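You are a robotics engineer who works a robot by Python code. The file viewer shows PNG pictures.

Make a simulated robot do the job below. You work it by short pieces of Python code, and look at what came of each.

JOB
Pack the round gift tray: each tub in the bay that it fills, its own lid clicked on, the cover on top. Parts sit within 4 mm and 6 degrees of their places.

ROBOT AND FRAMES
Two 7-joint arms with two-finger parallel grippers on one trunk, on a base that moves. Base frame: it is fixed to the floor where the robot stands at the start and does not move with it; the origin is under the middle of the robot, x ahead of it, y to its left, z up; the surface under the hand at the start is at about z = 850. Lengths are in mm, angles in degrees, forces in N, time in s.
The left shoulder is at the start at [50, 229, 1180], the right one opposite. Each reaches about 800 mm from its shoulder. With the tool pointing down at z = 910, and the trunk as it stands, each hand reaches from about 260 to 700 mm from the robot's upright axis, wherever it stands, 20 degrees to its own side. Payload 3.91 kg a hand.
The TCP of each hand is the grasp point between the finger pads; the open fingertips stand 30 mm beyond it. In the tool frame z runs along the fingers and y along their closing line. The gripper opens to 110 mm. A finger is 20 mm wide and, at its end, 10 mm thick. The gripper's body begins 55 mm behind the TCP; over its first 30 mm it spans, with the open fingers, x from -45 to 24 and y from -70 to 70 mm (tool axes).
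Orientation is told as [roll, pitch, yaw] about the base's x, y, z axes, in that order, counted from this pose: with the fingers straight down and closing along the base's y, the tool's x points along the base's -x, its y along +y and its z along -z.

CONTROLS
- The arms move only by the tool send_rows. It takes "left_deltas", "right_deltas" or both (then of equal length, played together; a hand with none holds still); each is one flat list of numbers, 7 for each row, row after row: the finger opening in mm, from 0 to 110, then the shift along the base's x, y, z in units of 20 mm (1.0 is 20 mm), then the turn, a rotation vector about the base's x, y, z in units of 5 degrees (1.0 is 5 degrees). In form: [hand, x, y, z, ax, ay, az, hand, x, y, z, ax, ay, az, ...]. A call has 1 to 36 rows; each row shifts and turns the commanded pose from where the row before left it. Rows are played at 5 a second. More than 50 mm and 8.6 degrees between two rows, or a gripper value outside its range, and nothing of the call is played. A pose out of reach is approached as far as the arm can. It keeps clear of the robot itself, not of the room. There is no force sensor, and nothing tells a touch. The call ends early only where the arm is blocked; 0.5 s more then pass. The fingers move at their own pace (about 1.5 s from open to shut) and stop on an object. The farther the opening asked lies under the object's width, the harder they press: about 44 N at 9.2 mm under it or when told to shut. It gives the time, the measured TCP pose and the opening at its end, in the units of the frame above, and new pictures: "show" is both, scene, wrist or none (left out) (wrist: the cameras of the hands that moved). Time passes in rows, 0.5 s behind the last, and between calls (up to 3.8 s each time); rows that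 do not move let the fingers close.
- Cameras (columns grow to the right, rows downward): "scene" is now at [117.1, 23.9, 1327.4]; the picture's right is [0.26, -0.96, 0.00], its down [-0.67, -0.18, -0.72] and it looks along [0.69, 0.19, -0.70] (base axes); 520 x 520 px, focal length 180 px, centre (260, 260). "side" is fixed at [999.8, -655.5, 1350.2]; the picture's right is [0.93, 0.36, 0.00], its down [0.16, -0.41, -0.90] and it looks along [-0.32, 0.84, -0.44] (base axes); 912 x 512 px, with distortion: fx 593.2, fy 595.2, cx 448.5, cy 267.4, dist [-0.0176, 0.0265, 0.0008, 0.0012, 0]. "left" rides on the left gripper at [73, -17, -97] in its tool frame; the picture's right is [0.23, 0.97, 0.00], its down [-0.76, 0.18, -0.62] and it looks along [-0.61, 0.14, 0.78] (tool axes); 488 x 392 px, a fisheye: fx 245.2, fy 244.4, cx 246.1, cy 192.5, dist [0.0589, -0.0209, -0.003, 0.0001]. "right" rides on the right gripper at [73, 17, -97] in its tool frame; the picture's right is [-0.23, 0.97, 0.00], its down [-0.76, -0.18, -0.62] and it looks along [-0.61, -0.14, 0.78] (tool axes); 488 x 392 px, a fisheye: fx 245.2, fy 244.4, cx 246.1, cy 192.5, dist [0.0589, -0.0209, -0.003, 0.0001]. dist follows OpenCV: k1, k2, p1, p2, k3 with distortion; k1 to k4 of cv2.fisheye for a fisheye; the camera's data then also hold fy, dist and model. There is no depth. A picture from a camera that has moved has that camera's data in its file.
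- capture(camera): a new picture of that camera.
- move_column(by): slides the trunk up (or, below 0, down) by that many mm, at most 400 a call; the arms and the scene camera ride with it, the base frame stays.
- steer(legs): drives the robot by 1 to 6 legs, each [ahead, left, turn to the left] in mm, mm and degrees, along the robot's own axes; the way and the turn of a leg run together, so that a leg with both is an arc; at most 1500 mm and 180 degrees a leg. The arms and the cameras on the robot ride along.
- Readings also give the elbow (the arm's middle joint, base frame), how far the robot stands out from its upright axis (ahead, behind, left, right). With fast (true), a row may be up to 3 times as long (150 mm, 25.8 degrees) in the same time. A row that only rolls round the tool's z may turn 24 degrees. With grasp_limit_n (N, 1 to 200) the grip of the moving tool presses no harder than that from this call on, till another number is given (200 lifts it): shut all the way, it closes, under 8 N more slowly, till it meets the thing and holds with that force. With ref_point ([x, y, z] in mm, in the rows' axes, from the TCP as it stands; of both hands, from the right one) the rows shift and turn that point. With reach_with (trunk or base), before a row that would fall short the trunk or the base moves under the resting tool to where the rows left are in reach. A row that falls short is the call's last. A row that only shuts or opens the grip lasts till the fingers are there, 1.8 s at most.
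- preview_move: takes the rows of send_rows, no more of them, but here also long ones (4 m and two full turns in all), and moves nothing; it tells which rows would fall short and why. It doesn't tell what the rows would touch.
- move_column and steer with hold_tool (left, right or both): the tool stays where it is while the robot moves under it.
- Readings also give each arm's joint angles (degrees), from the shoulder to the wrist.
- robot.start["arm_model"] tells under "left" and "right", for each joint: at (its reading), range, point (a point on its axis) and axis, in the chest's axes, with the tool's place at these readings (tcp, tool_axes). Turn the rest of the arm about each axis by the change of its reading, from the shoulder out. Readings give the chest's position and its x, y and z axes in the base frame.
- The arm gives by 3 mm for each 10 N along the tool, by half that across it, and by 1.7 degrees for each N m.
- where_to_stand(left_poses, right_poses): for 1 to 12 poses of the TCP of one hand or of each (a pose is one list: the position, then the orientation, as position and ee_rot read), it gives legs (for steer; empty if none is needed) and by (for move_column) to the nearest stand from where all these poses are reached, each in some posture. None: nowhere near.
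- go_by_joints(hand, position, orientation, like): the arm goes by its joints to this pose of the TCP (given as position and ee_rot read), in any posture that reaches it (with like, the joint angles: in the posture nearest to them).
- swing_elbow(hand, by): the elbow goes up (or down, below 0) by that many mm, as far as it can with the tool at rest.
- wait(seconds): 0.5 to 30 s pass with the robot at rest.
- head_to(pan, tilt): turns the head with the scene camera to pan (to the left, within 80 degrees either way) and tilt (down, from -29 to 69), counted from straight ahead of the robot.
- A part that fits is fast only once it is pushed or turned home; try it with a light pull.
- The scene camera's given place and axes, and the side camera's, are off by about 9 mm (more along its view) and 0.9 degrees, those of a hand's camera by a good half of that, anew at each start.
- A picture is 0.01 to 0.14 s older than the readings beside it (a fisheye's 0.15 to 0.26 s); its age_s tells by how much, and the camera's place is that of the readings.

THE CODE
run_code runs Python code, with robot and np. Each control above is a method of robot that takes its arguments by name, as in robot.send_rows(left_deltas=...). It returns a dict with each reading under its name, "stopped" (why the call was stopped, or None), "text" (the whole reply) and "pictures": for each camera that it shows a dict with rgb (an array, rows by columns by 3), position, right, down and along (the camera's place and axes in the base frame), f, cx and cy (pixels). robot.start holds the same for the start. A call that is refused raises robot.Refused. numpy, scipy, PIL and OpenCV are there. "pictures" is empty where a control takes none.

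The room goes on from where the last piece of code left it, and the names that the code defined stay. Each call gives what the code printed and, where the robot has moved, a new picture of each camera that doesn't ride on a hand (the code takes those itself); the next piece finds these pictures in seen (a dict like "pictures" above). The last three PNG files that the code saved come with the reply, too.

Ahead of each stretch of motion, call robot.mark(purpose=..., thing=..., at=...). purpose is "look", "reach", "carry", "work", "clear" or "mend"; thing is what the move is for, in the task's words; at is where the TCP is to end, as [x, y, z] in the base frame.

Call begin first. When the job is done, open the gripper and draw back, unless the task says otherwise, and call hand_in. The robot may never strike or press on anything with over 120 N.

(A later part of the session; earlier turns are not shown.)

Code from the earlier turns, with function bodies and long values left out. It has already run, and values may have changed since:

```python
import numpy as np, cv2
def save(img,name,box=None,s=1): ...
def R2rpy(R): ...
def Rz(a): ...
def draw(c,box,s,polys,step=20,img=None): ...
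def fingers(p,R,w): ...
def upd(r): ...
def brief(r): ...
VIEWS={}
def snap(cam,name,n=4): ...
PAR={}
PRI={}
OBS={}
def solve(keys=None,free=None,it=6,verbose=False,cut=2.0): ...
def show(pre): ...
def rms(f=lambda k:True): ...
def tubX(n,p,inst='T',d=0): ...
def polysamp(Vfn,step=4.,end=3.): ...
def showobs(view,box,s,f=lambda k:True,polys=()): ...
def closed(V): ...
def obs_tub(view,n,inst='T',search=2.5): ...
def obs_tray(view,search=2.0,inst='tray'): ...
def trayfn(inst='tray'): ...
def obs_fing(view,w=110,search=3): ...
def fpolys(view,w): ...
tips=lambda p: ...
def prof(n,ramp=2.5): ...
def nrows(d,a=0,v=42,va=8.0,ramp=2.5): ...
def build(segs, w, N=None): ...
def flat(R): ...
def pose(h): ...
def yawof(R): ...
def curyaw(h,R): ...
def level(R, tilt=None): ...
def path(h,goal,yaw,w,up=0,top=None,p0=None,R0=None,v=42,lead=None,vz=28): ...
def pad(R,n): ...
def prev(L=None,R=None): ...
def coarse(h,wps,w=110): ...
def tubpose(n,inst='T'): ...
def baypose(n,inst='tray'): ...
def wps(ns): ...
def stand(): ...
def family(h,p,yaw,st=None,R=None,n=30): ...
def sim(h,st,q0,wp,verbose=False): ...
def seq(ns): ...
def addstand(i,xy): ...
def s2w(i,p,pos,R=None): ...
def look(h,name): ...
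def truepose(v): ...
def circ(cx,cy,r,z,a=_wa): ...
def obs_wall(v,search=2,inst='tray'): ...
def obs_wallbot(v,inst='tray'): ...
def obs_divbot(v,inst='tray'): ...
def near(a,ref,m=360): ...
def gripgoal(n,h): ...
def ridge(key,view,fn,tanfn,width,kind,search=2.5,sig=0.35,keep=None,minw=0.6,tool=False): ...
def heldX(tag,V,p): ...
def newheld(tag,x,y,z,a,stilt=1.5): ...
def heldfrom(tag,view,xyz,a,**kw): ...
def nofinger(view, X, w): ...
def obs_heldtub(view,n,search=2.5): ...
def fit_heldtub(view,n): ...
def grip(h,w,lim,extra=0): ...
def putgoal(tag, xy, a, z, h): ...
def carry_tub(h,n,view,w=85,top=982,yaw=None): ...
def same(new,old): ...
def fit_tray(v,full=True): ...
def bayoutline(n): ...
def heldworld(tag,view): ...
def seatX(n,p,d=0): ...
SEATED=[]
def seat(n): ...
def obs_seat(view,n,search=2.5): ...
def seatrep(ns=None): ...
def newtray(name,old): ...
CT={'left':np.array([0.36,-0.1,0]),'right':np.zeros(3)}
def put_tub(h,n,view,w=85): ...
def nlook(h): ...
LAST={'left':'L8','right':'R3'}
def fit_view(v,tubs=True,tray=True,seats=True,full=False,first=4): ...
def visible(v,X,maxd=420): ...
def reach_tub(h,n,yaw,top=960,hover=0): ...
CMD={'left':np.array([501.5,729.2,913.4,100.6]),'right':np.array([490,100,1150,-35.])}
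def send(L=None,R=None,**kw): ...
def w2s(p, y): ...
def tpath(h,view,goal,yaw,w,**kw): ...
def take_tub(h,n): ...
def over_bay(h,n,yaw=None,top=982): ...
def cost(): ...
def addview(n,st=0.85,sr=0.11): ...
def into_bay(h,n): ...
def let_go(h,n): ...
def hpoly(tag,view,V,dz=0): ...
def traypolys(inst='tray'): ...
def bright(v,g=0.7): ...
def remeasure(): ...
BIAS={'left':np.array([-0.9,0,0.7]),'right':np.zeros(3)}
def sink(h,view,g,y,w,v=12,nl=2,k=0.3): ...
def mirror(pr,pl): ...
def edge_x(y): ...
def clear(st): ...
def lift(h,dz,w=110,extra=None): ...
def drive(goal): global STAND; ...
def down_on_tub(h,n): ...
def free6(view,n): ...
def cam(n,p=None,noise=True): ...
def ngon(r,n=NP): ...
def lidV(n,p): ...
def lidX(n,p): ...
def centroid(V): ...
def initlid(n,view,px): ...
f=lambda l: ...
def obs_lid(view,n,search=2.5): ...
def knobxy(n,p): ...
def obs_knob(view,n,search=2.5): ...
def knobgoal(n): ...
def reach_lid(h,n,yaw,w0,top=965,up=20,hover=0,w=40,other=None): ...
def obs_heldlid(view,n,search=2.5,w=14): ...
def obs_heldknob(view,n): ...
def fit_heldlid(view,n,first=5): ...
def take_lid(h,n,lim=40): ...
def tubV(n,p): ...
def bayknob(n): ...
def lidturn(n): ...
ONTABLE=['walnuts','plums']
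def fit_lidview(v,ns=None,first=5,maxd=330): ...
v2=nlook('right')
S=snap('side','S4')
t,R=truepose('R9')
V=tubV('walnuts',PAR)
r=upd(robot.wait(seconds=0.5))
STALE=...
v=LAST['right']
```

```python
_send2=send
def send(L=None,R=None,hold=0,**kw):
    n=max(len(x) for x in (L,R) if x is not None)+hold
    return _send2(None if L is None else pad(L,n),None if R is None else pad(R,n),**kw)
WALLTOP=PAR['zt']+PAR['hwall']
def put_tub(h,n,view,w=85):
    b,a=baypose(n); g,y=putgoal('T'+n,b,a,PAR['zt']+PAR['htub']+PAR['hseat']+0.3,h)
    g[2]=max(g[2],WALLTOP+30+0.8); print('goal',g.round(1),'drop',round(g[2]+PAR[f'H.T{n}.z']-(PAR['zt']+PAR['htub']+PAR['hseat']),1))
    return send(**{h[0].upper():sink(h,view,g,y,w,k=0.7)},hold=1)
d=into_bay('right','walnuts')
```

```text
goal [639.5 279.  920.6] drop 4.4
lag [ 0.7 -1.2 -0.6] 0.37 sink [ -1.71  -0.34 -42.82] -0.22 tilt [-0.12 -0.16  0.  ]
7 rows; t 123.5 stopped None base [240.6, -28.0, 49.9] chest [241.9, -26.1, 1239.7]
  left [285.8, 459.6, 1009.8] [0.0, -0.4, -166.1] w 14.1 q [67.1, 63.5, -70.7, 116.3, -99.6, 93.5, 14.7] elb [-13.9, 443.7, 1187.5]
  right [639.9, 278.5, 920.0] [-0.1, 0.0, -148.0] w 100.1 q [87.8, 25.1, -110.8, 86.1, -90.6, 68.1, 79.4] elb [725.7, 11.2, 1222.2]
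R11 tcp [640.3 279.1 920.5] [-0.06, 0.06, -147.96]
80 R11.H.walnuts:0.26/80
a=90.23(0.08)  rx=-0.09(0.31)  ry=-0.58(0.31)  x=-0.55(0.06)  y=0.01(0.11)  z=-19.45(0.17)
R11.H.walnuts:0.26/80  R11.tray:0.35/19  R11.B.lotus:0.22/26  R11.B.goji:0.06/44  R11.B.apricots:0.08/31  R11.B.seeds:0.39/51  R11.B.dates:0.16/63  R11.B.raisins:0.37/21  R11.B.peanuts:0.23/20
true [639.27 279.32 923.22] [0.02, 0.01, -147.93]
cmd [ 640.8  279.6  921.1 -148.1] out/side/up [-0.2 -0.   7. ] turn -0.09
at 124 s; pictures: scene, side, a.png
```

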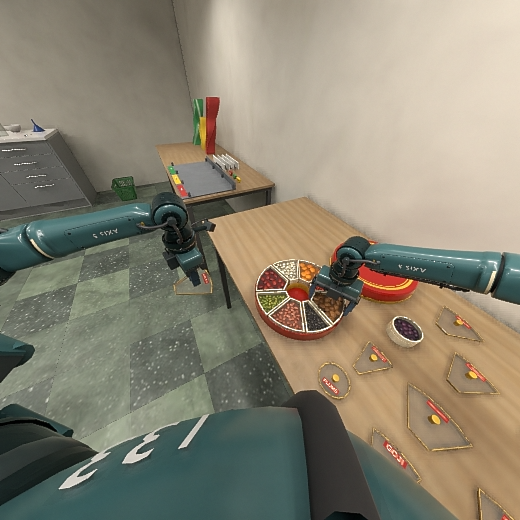

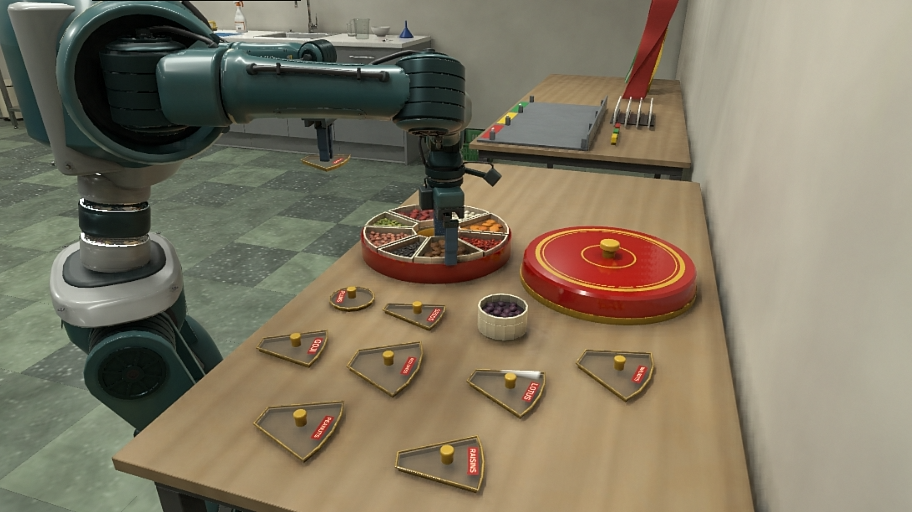

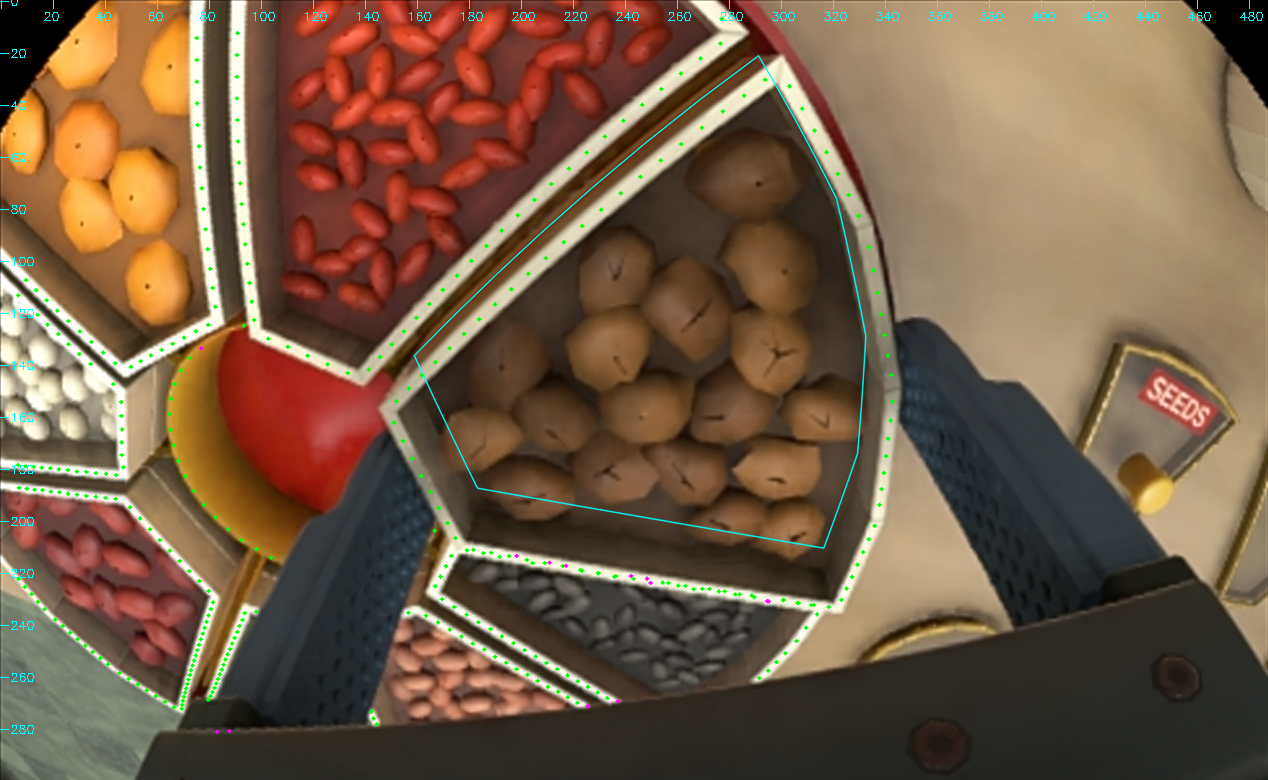

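```python
def let_go(h,n,w=110):
    robot.mark(purpose='clear',thing=n+' tub',at=CMD[h][:3].tolist())
    v0=LAST[h]; send(**{h[0].upper():np.array([[w,0,0,0,0,0,0.]])}); seat(n)
    v=nlook(h); same(v,v0); fit_view_ex(v,n)
    save(showobs(v,(0,0,488,300),2.6),'b.png')
def fit_view_ex(v,n):
    SEATED.remove(n); fit_view(v); SEATED.append(n)
    for s in (6,2):
        obs_seat(v,n,s); PRI[f'B.{n}.dz']=(0,5); solve(keys=[f'{v}.B.{n}'],free=lambda q:q.startswith(f'B.{n}'),cut=3)
    print(n,'height over the others',round(PAR[f'B.{n}.dz'],2)); PRI[f'B.{n}.dz']=(0,0.05); PAR[f'B.{n}.dz']=0
    fit_view(v,full=True); seatrep()
STALE.append('R11')
for a in 'xyz': PRI[f'v.R11.t{a}']=(0,3.0 if a=='z' else 1.5)
let_go('right','walnuts')
```

```text
1 rows; t 124.1 stopped None base [240.6, -28.0, 49.9] chest [241.8, -26.1, 1239.7]
  left [285.7, 459.6, 1009.4] [0.0, -0.4, -166.1] w 14.1 q [67.1, 63.5, -70.7, 116.2, -99.6, 93.5, 14.7] elb [-13.9, 443.7, 1187.5]
  right [640.0, 278.6, 920.0] [-0.1, 0.0, -148.1] w 109.9 q [87.8, 25.1, -110.8, 86.0, -90.6, 68.1, 79.4] elb [725.7, 11.2, 1222.2]
R12 tcp [640.4 279.2 920.5] [-0.04, 0.07, -147.97]
R12.tray:0.65/28  R12.B.lotus:0.20/26  R12.B.goji:0.07/44  R12.B.apricots:0.06/31  R12.B.seeds:0.23/49  R12.B.dates:0.17/58  R12.B.raisins:1.23/7  R12.B.peanuts:0.42/23
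true [639.25 279.13 920.2 ] [0.01, 0.01, -147.92]
walnuts height over the others 0.27
R12.tray:0.64/28  R12.B.lotus:0.20/26  R12.B.goji:0.05/44  R12.B.apricots:0.07/31  R12.B.seeds:0.23/49  R12.B.dates:0.18/58  R12.B.raisins:1.13/6  R12.B.peanuts:0.25/22  R12.B.walnuts:0.17/79
true [639.13 279.12 920.09] [-0.03, 0.04, -147.94]
  lotus: out -1.3 side -1.1 turn -0.0;  goji: out -1.7 side -0.2 turn 0.3;  apricots: out -0.5 side 0.9 turn 0.1;  seeds: out -0.6 side 1.1 turn -0.2;  dates: out 0.4 side -0.7 turn 0.2;  raisins: out -0.4 side 0.7 turn -0.1;  peanuts: out -2.0 side 0.1 turn 0.1;  walnuts: out -0.3 side -0.4 turn -0.2; hseat 4.65
at 124 s; pictures: scene, side, b.png
```

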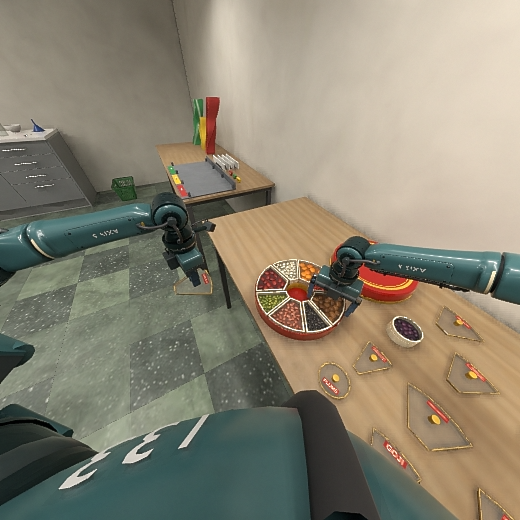

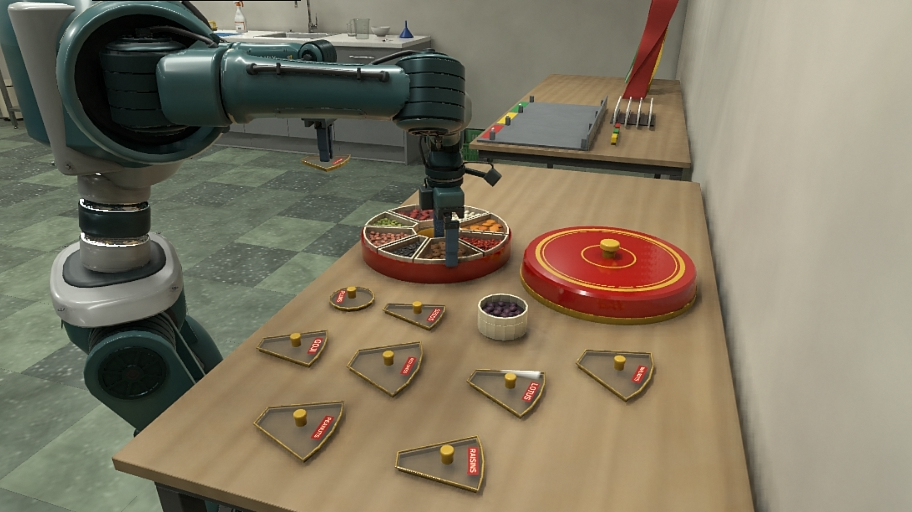

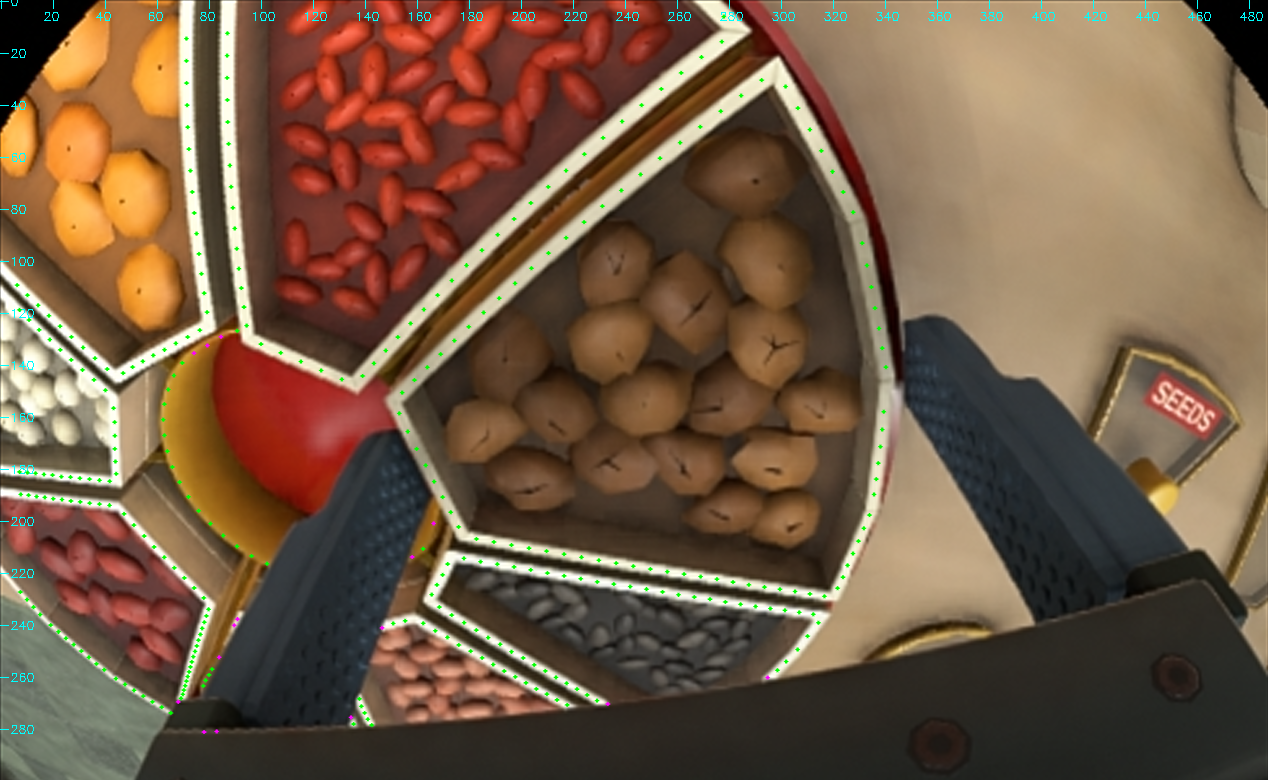

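```python
def settle(): upd(robot.wait(seconds=0.5))
DEPTH=6.0
pa=PAR['T.plums.a']; yaw=near(pa+11.25-90,-140,22.5)
g=np.r_[tubpose('plums')[0],PAR['zt']+PAR['htub']-DEPTH+30]
R=tpath('right',None,g-BIAS['right'],yaw,95,top=962,up=14,lead=1); R[:,0]=np.interp(np.arange(len(R)),[0,2,7],[110,110,95])
print(len(R),g,yaw,prev(R=R)['text'])
robot.mark(purpose='reach',thing='plums tub',at=g.tolist())
send(R=R); settle(); v=nlook('right'); fit_lidview(v); 
solve(keys=[k for k in OBS if k.endswith('T.plums')],free=lambda q:q.startswith('T.plums') or q=='P.r' or q.startswith(f'v.{v}')); obs_tub(v,'plums',search=2)
solve(keys=[k for k in OBS if k.endswith('T.plums')],free=lambda q:q.startswith('T.plums') or q=='P.r' or q.startswith(f'v.{v}'))
show('T.plums'); show('P.r'); t,Rr=truepose(v); print((Rz(-yaw)@(t-g)).round(1))
save(showobs(v,(100,20,400,260),4,polys=[(closed(tubX('plums',PAR)),(0,255,255))]),'a.png')
```

```text
12 [796.84995909 120.41933217 916.2358892 ] -149.0100119625582 every row is in reach
12 rows; t 126.8 stopped None base [240.6, -28.0, 49.9] chest [242.7, -25.9, 1248.3]
  left [285.7, 459.6, 1009.4] [0.0, -0.4, -166.1] w 14.1 q [66.6, 63.5, -71.5, 116.0, -100.4, 92.4, 14.6] elb [-13.2, 445.2, 1194.0]
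  right [798.8, 119.4, 915.9] [-0.3, 0.0, -148.7] w 95.1 q [88.1, 56.3, -113.4, 91.8, -91.8, 64.8, 54.7] elb [759.8, -150.7, 1232.0]
R13 tcp [798.4 119.4 918.1] [-0.23, -0.06, -148.61]
R13.D.seeds:0.25/41  R13.K.seeds:1.20/9  R13.D.lotus:0.15/42  R13.K.lotus:0.21/24  R13.D.dates:0.49/13  R13.T.plums:0.19/46
true [796.64 119.01 915.99] [-0.28, -0.02, -148.68]
.a=20.86(0.45)  .x=796.87(0.06)  .y=120.42(0.07)
P.r=38.57(0.05)
[ 0.8  1.1 -0.1]
at 127 s; pictures: scene, side, a.png
```

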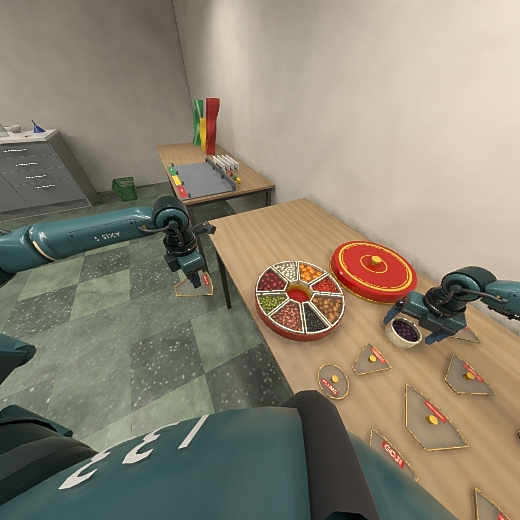

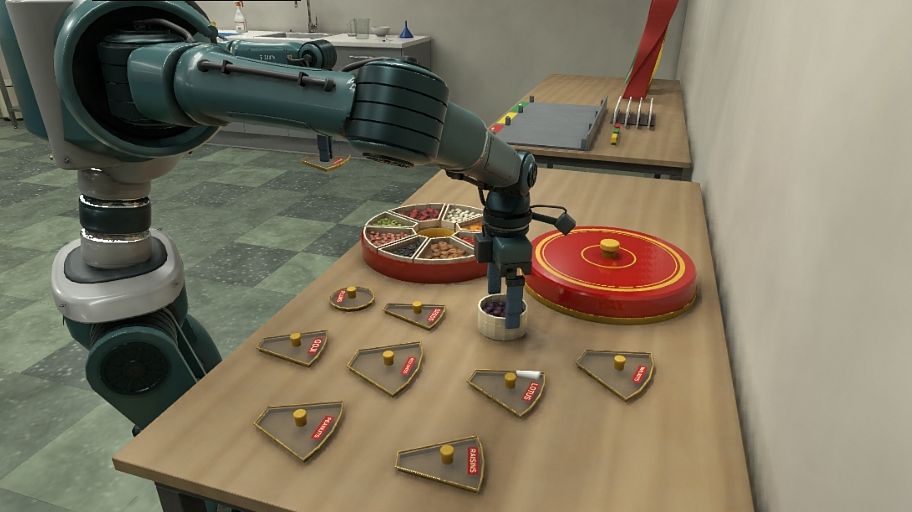

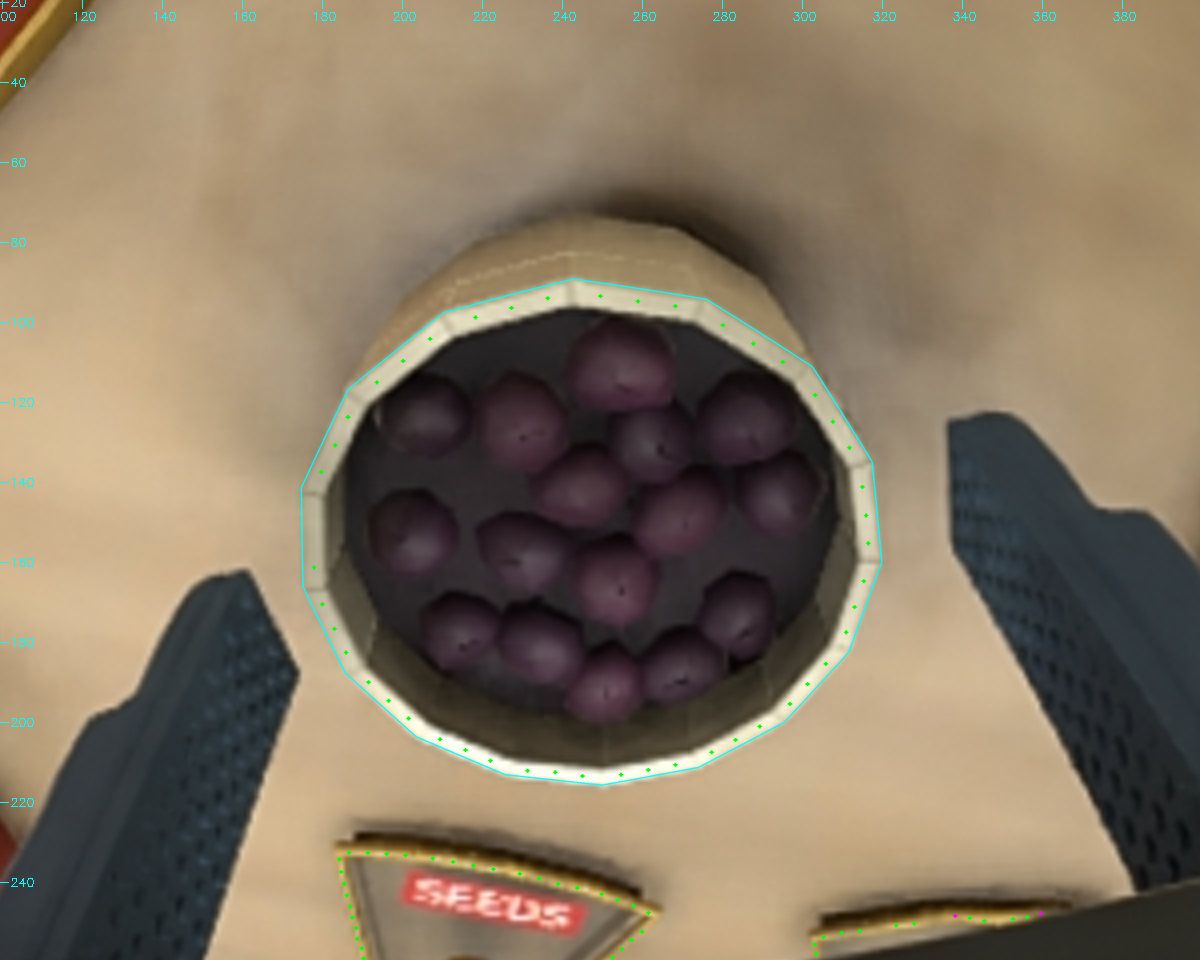

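```python
v=LAST['right']; heldfrom('Tplums',v,[*tubpose('plums')[0],PAR['zt']+PAR['htub']],tubpose('plums')[1],stilt=0.7); PAR['H.Tplums.y']=0
r=grip('right',60,20); assert 72<r['right_width']<79
ONTABLE.remove('plums'); v2=nlook('right'); same(v2,v); fit_heldtub(v2,'plums')
assert PAR['H.Tplums.z']>-25.3
_baypose=baypose
def baypose(n,inst='tray'):
    if n=='plums': return np.array([PAR[inst+'.x'],PAR[inst+'.y']]),PLUMA
    return _baypose(n,inst)
PLUMA=CMD['right'][3]+PAR['H.Tplums.a']
carry_tub('right','plums',v2,w=60,top=985); settle()
v=nlook('right'); fit_heldtub(v,'plums'); fit_view(v,full=True)
print('cmd',CMD['right'].round(1),'held at',[np.round(x,1) for x in heldworld('Tplums',v)],'bay',[np.round(x,1) for x in baypose('plums')])
save(showobs(v,(0,0,488,300),2.6,polys=[(bayoutline('plums'),(0,255,255))]),'a.png')
```

```text
1 rows; t 128.7 stopped None base [240.6, -28.0, 49.9] chest [242.7, -25.9, 1248.3]
  left [285.7, 459.6, 1009.4] [0.0, -0.4, -166.1] w 14.1 q [66.6, 63.5, -71.5, 116.0, -100.4, 92.4, 14.6] elb [-13.2, 445.2, 1194.0]
  right [796.9, 119.5, 916.4] [-0.2, 0.1, -149.0] w 75.9 q [88.1, 56.5, -113.4, 92.1, -92.0, 64.8, 55.2] elb [760.1, -151.7, 1231.5]
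R14 tcp [797.5 119.2 918.3] [-0.31, 0.04, -149.1]
47 R14.H.plums:0.05/47
a=170.05(0.54)  rx=0.23(0.23)  ry=0.02(0.24)  x=-0.65(0.08)  y=0.01(0.06)  z=-24.19(0.17)
15 [588.1 359.8 969.6] -149.0 every row is in reach
15 rows; t 132.2 stopped None base [240.6, -28.0, 49.9] chest [241.9, -25.5, 1245.4]
  left [285.7, 459.6, 1009.4] [0.0, -0.4, -166.2] w 14.1 q [66.8, 63.5, -71.4, 116.1, -100.2, 92.6, 14.6] elb [-14.2, 442.9, 1188.7]
  right [588.3, 359.0, 967.8] [-0.2, 0.0, -149.0] w 75.8 q [89.6, 9.6, -106.4, 71.2, -85.0, 74.0, 80.0] elb [673.8, 80.5, 1238.2]
R15 tcp [588.6 359.7 969.2] [-0.35, 0.04, -149.01]
45 R15.H.plums:0.10/45
a=170.03(0.57)  rx=0.37(0.24)  ry=-0.12(0.24)  x=-0.62(0.08)  y=0.04(0.06)  z=-24.30(0.16)
R15.H.plums:0.11/45  R15.tray:0.65/6  R15.B.lotus:0.19/63  R15.B.goji:0.06/34  R15.B.apricots:0.14/28  R15.B.seeds:0.27/29  R15.B.dates:0.18/48  R15.B.raisins:0.30/37  R15.B.peanuts:0.31/55  R15.B.walnuts:0.10/74
true [587.29 358.34 968.61] [-0.31, 0.03, -148.97]
cmd [ 589.8  359.5  969.6 -148.9] held at [array([587.8, 358.8, 944.4]), np.float64(21.1)] bay [array([588.7, 360.1]), np.float64(21.1)]
at 133 s; pictures: scene, side, a.png
```

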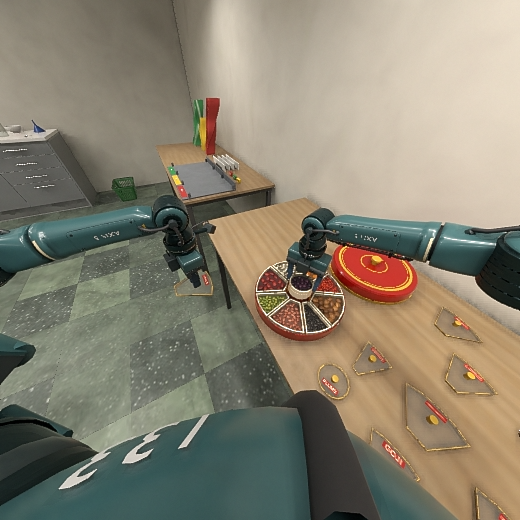

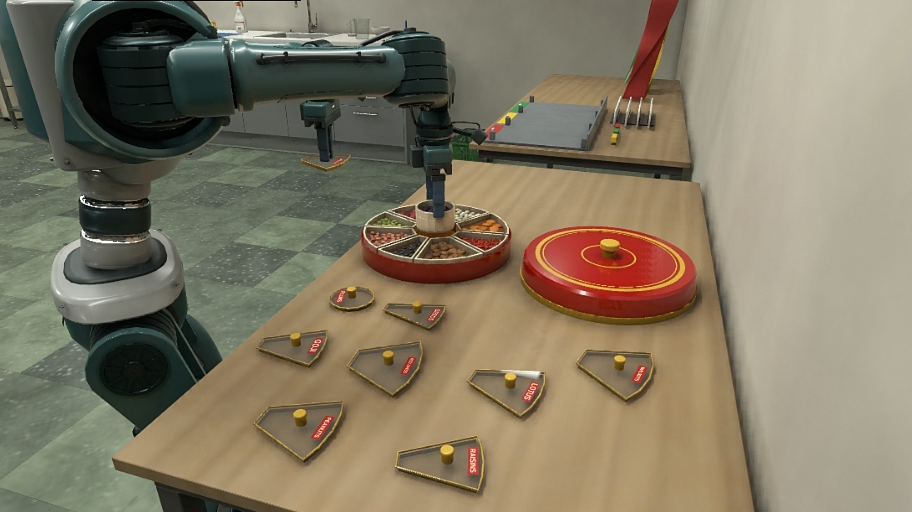

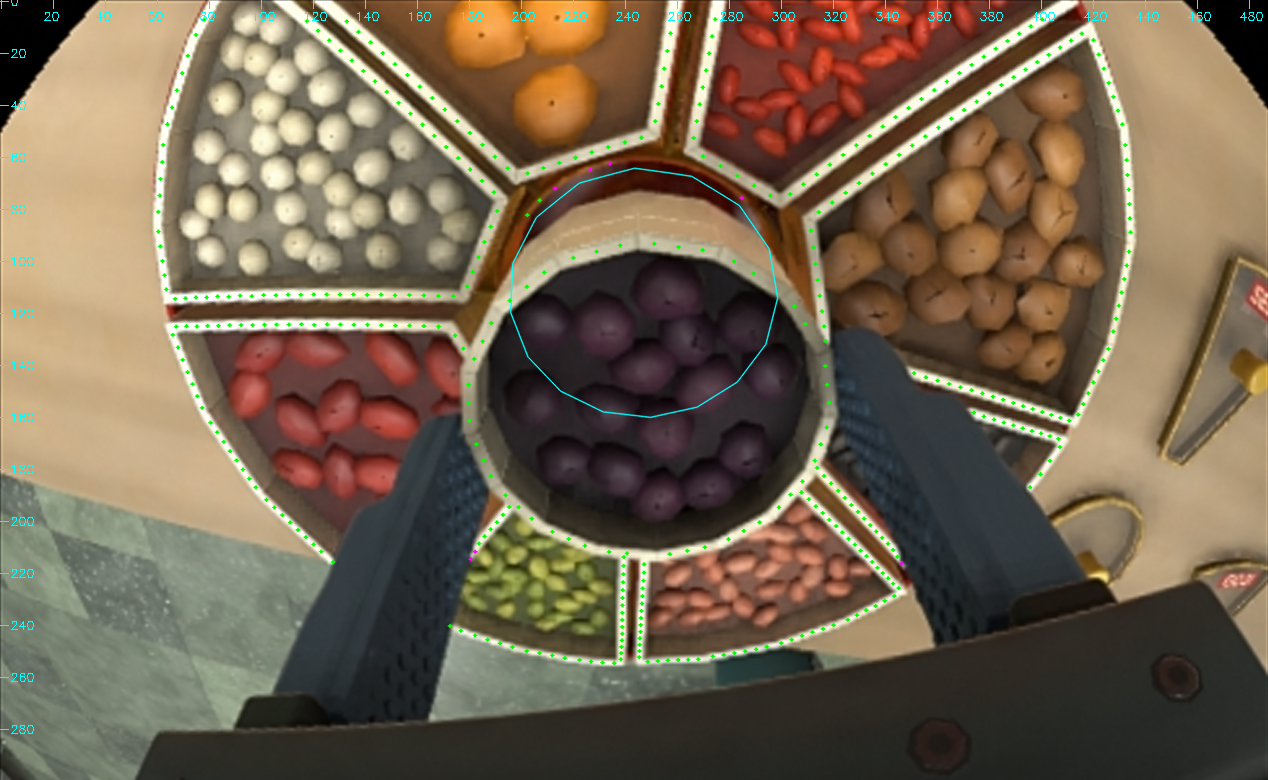

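```python
RIM=PAR['zt']+PAR['htub']+PAR['hseat']
g,y=putgoal('Tplums',*baypose('plums'),RIM,'right'); g[2]=RIM+30.8; print(g,RIM)
send(R=sink('right',LAST['right'],g,CMD['right'][3],60,k=0.7)); settle()
v=nlook('right'); fit_heldtub(v,'plums'); fit_view(v)
p,a=heldworld('Tplums',v); print((p-np.r_[baypose('plums')[0],RIM]).round(1))
save(showobs(v,(0,0,488,300),2.6),'a.png')
```

```text
[588.06716073 359.79943824 927.84582797] 897.0458279703283
lag [-0.8 -1.1 -0.9] -0.0 sink [  0.44   1.12 -40.96] 0.04 tilt [-0.28 -0.14 -0.  ]
6 rows; t 134.1 stopped None base [240.6, -28.0, 49.9] chest [242.0, -25.4, 1245.4]
  left [285.8, 459.7, 1009.4] [0.0, -0.4, -166.1] w 14.1 q [66.8, 63.5, -71.4, 116.1, -100.2, 92.6, 14.6] elb [-14.2, 442.9, 1188.7]
  right [589.6, 358.2, 928.0] [-0.2, 0.0, -149.0] w 75.8 q [85.4, 8.2, -108.0, 67.9, -87.2, 70.7, 78.9] elb [667.8, 81.9, 1214.5]
R16 tcp [590.  359.1 929.1] [-0.33, -0.0, -148.91]
46 R16.H.plums:0.12/46
a=170.01(0.54)  rx=0.31(0.23)  ry=-0.05(0.24)  x=-0.69(0.08)  y=0.05(0.06)  z=-24.22(0.16)
R16.H.plums:0.12/46  R16.B.lotus:0.22/64  R16.B.goji:0.06/35  R16.B.apricots:0.15/28  R16.B.seeds:0.32/38  R16.B.dates:0.28/53  R16.B.raisins:0.21/35  R16.B.peanuts:0.32/39  R16.B.walnuts:0.15/65
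true [588.36 359.31 927.87] [-0.31, 0.0, -148.96]
[ 0.3 -0.4  6.6]
at 135 s; pictures: scene, side, a.png
```

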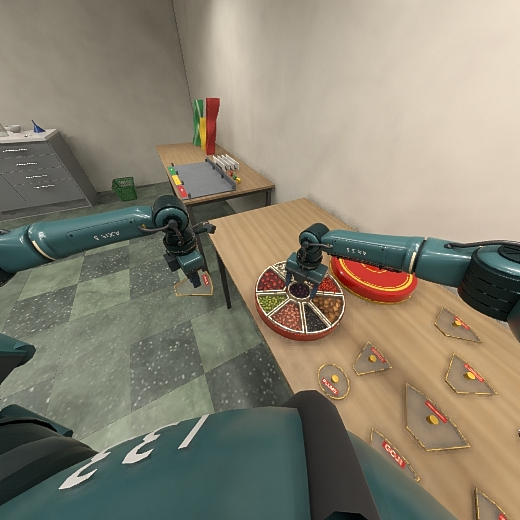

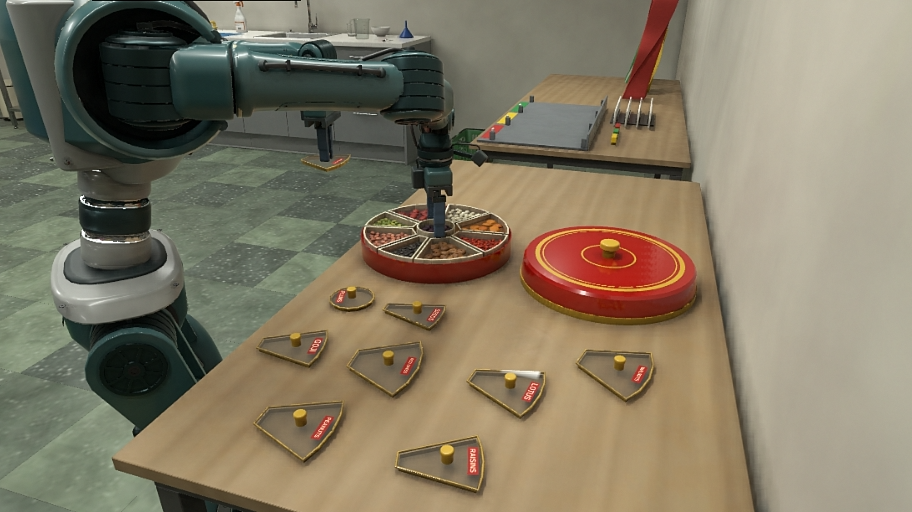

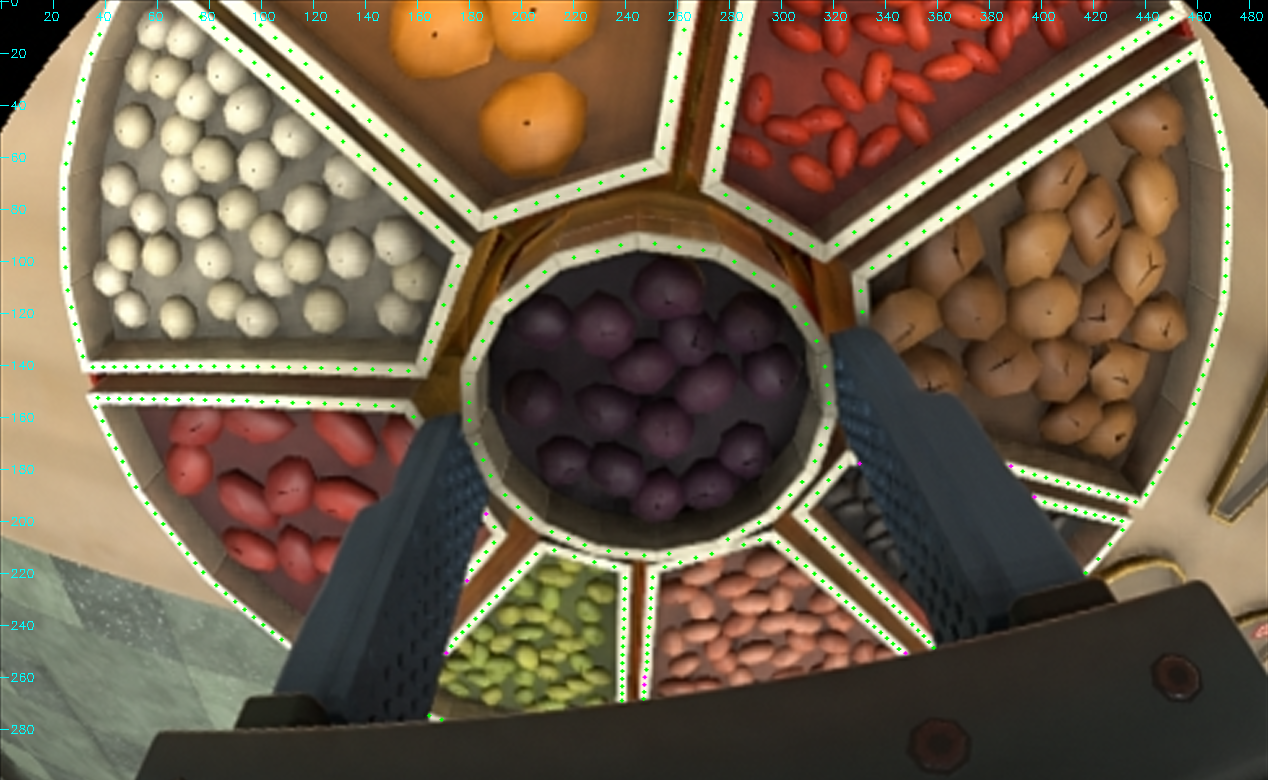

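```python
robot.mark(purpose='clear',thing='plums tub',at=CMD['right'][:3].tolist())
v0=LAST['right']; send(R=np.array([[84,0,0,0,0,0,0.]])); settle()
PLUMA=heldworld('Tplums',v0)[1]; seat('plums')
def fit_view(v,tubs=True,tray=True,seats=True,full=False,first=4):
    def allobs(s):
        if tray: obs_tray(v,s); obs_wall(v,s)
        if tubs: [obs_tub(v,n,search=s) for n in ONTABLE if visible(v,tubX(n,PAR))]
        if seats: [obs_seat(v,n,s) for n in SEATED if visible(v,seatX(n,PAR))]
        return [k for k in OBS if OBS[k]['view']==v and not OBS[k]['tool']]
    ks=allobs(first); solve(keys=ks,free=lambda q:q.startswith(f'v.{v}.'),cut=3)
    ks=allobs(2)
    if full: solve(it=3)
    else: solve(keys=[k for k in OBS if OBS[k]['view']==v or '.B.' in k or '.T.' in k],free=lambda q:q.startswith(f'v.{v}.') or q[:2] in('B.','T.'),it=3)
    rms(lambda k:OBS[k]['view']==v); t,R=truepose(v); print('true',t.round(2),R2rpy(R).round(2).tolist())
v=nlook('right'); same(v,v0); fit_view_ex(v,'plums'); show('B.plums'); print(baypose('plums'))
save(showobs(v,(0,0,488,300),2.6),'a.png')
```

```text
1 rows; t 135.2 stopped None base [240.6, -28.0, 49.9] chest [241.9, -25.5, 1245.4]
  left [285.7, 459.6, 1009.4] [0.0, -0.4, -166.1] w 14.1 q [66.8, 63.5, -71.4, 116.1, -100.2, 92.6, 14.6] elb [-14.2, 442.9, 1188.7]
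  right [589.7, 358.2, 928.0] [-0.2, 0.0, -149.0] w 83.9 q [85.4, 8.2, -108.0, 67.9, -87.2, 70.7, 78.9] elb [667.8, 81.9, 1214.5]
R17 tcp [589.9 359.1 929.1] [-0.33, -0.01, -148.9]
R17.B.lotus:0.22/64  R17.B.goji:0.06/35  R17.B.apricots:0.15/28  R17.B.seeds:0.29/34  R17.B.dates:0.24/57  R17.B.raisins:0.19/41  R17.B.peanuts:0.28/40  R17.B.walnuts:0.18/62
true [588.38 359.34 927.94] [-0.31, -0.03, -148.96]
plums height over the others 0.49
R17.B.lotus:0.21/64  R17.B.goji:0.06/35  R17.B.apricots:0.15/28  R17.B.seeds:0.29/34  R17.B.dates:0.24/57  R17.B.raisins:0.19/41  R17.B.peanuts:0.28/40  R17.B.walnuts:0.18/62  R17.B.plums:0.11/48
true [588.34 359.34 928.04] [-0.31, -0.01, -148.97]
  lotus: out -1.3 side -1.1 turn -0.0;  goji: out -1.6 side -0.2 turn 0.3;  apricots: out -0.4 side 0.9 turn 0.1;  seeds: out -0.6 side 1.1 turn -0.2;  dates: out 0.4 side -0.6 turn 0.2;  raisins: out -0.3 side 0.7 turn -0.1;  peanuts: out -2.1 side 0.0 turn 0.1;  walnuts: out -0.2 side -0.3 turn -0.2; hseat 4.68
.a=20.77(0.55)  .dz=0.03(0.05)  .x=588.87(0.23)  .y=359.77(0.22)
(array([588.65235724, 360.12438789]), np.float64(21.04781233123512))
at 136 s; pictures: scene, side, a.png
```

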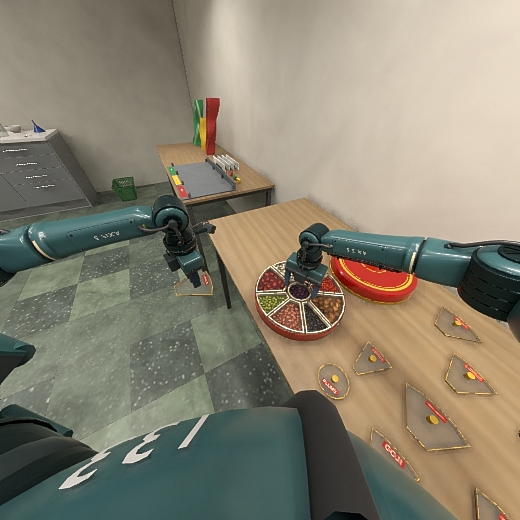

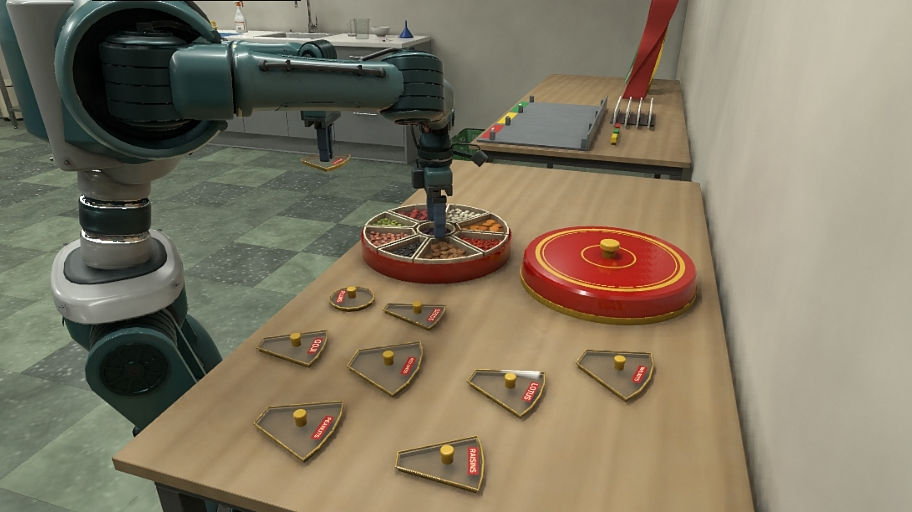

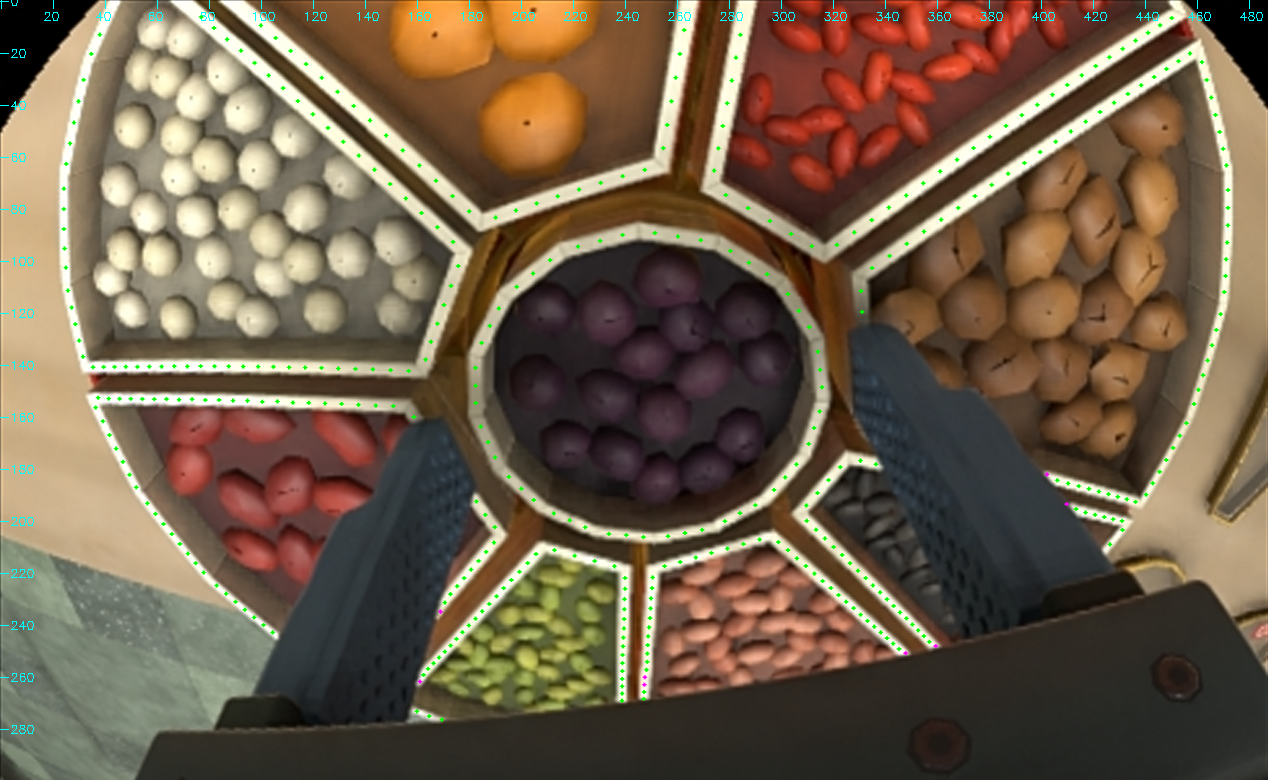

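```python
BIAS['right']=np.array([-0.3,-0.5,-0.6])
def reach_lid(h,n,yaw,w0,top=965,up=22,hover=0,w=40,other=None):
    g=knobgoal(n)+[0,0,hover]; R=tpath(h,None,g-BIAS[h],yaw,w,top=top,up=up,lead=1)
    k=min(len(R)-2,9); R[:,0]=np.interp(np.arange(len(R)),[0,2,k],[w0,w0,w])
    kw={h[0].upper():R}; kw.update(other or {})
    t=prev(**kw)['text']; print(len(R),g.round(1),round(yaw,1),t); assert 'every row' in t
    robot.mark(purpose='reach',thing=n+' lid',at=(g-[0,0,hover]).tolist())
    send(**kw); CT[h]=np.zeros(3)
    v=nlook(h)
    for a in 'xyz': PRI[f'v.{v}.t{a}']=(0,3.0 if a=='z' else 1.5)
    fit_lidview(v); t,R=truepose(v); d=Rz(-yawof(R))@(t-knobgoal(n)); print('off (tool x,y,z)',d.round(1))
    save(showobs(v,(60,0,440,260),2.6),'a.png'); return d
d=reach_lid('right','walnuts',PAR['D.walnuts.a']-90,84)
assert abs(d[0])<4 and abs(d[1])<6
take_lid('right','walnuts')
```

```text
21 [980.9  67.8 891.7] -100.7 every row is in reach
21 rows; t 140.4 stopped None base [240.6, -28.0, 49.9] chest [242.5, -26.8, 1251.6]
  left [285.7, 459.6, 1009.5] [0.0, -0.4, -166.1] w 14.1 q [66.2, 63.5, -71.7, 115.9, -100.7, 92.0, 14.5] elb [-14.5, 444.9, 1194.1]
  right [981.4, 68.9, 892.0] [-0.3, -0.2, -100.7] w 39.7 q [74.7, 43.9, -100.9, 33.3, -77.6, 69.3, -41.1] elb [750.0, -91.7, 1182.3]
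R18 tcp [983.3  68.  891.8] [-0.26, -0.09, -100.76]
R18.D.lotus:0.12/6  R18.D.walnuts:0.28/53  R18.K.walnuts:0.90/24
true [981.28  68.73 892.71] [-0.22, 0.07, -100.72]
off (tool x,y,z) [-1.   0.2  1. ]
1 rows; t 141.1 stopped None base [240.6, -28.0, 49.9] chest [242.6, -26.7, 1251.6]
  left [285.7, 459.6, 1009.4] [0.0, -0.4, -166.1] w 14.1 q [66.2, 63.5, -71.7, 115.9, -100.7, 92.0, 14.5] elb [-14.5, 444.9, 1194.1]
  right [981.4, 69.0, 891.8] [-0.3, -0.2, -100.7] w 13.7 q [74.7, 43.9, -100.9, 33.3, -77.6, 69.3, -41.1] elb [750.0, -91.7, 1182.3]
R19 tcp [983.3  68.1 891.7] [-0.26, -0.08, -100.76]
74 R19.G.walnuts:0.16/74
a=90.09(0.08)  rx=0.25(0.34)  ry=0.22(0.36)  x=1.10(0.05)  y=-6.07(0.10)  z=-32.49(0.19)
   knob in hand [  1.09  -0.09 -32.47]
at 141 s; pictures: scene, side, a.png
```

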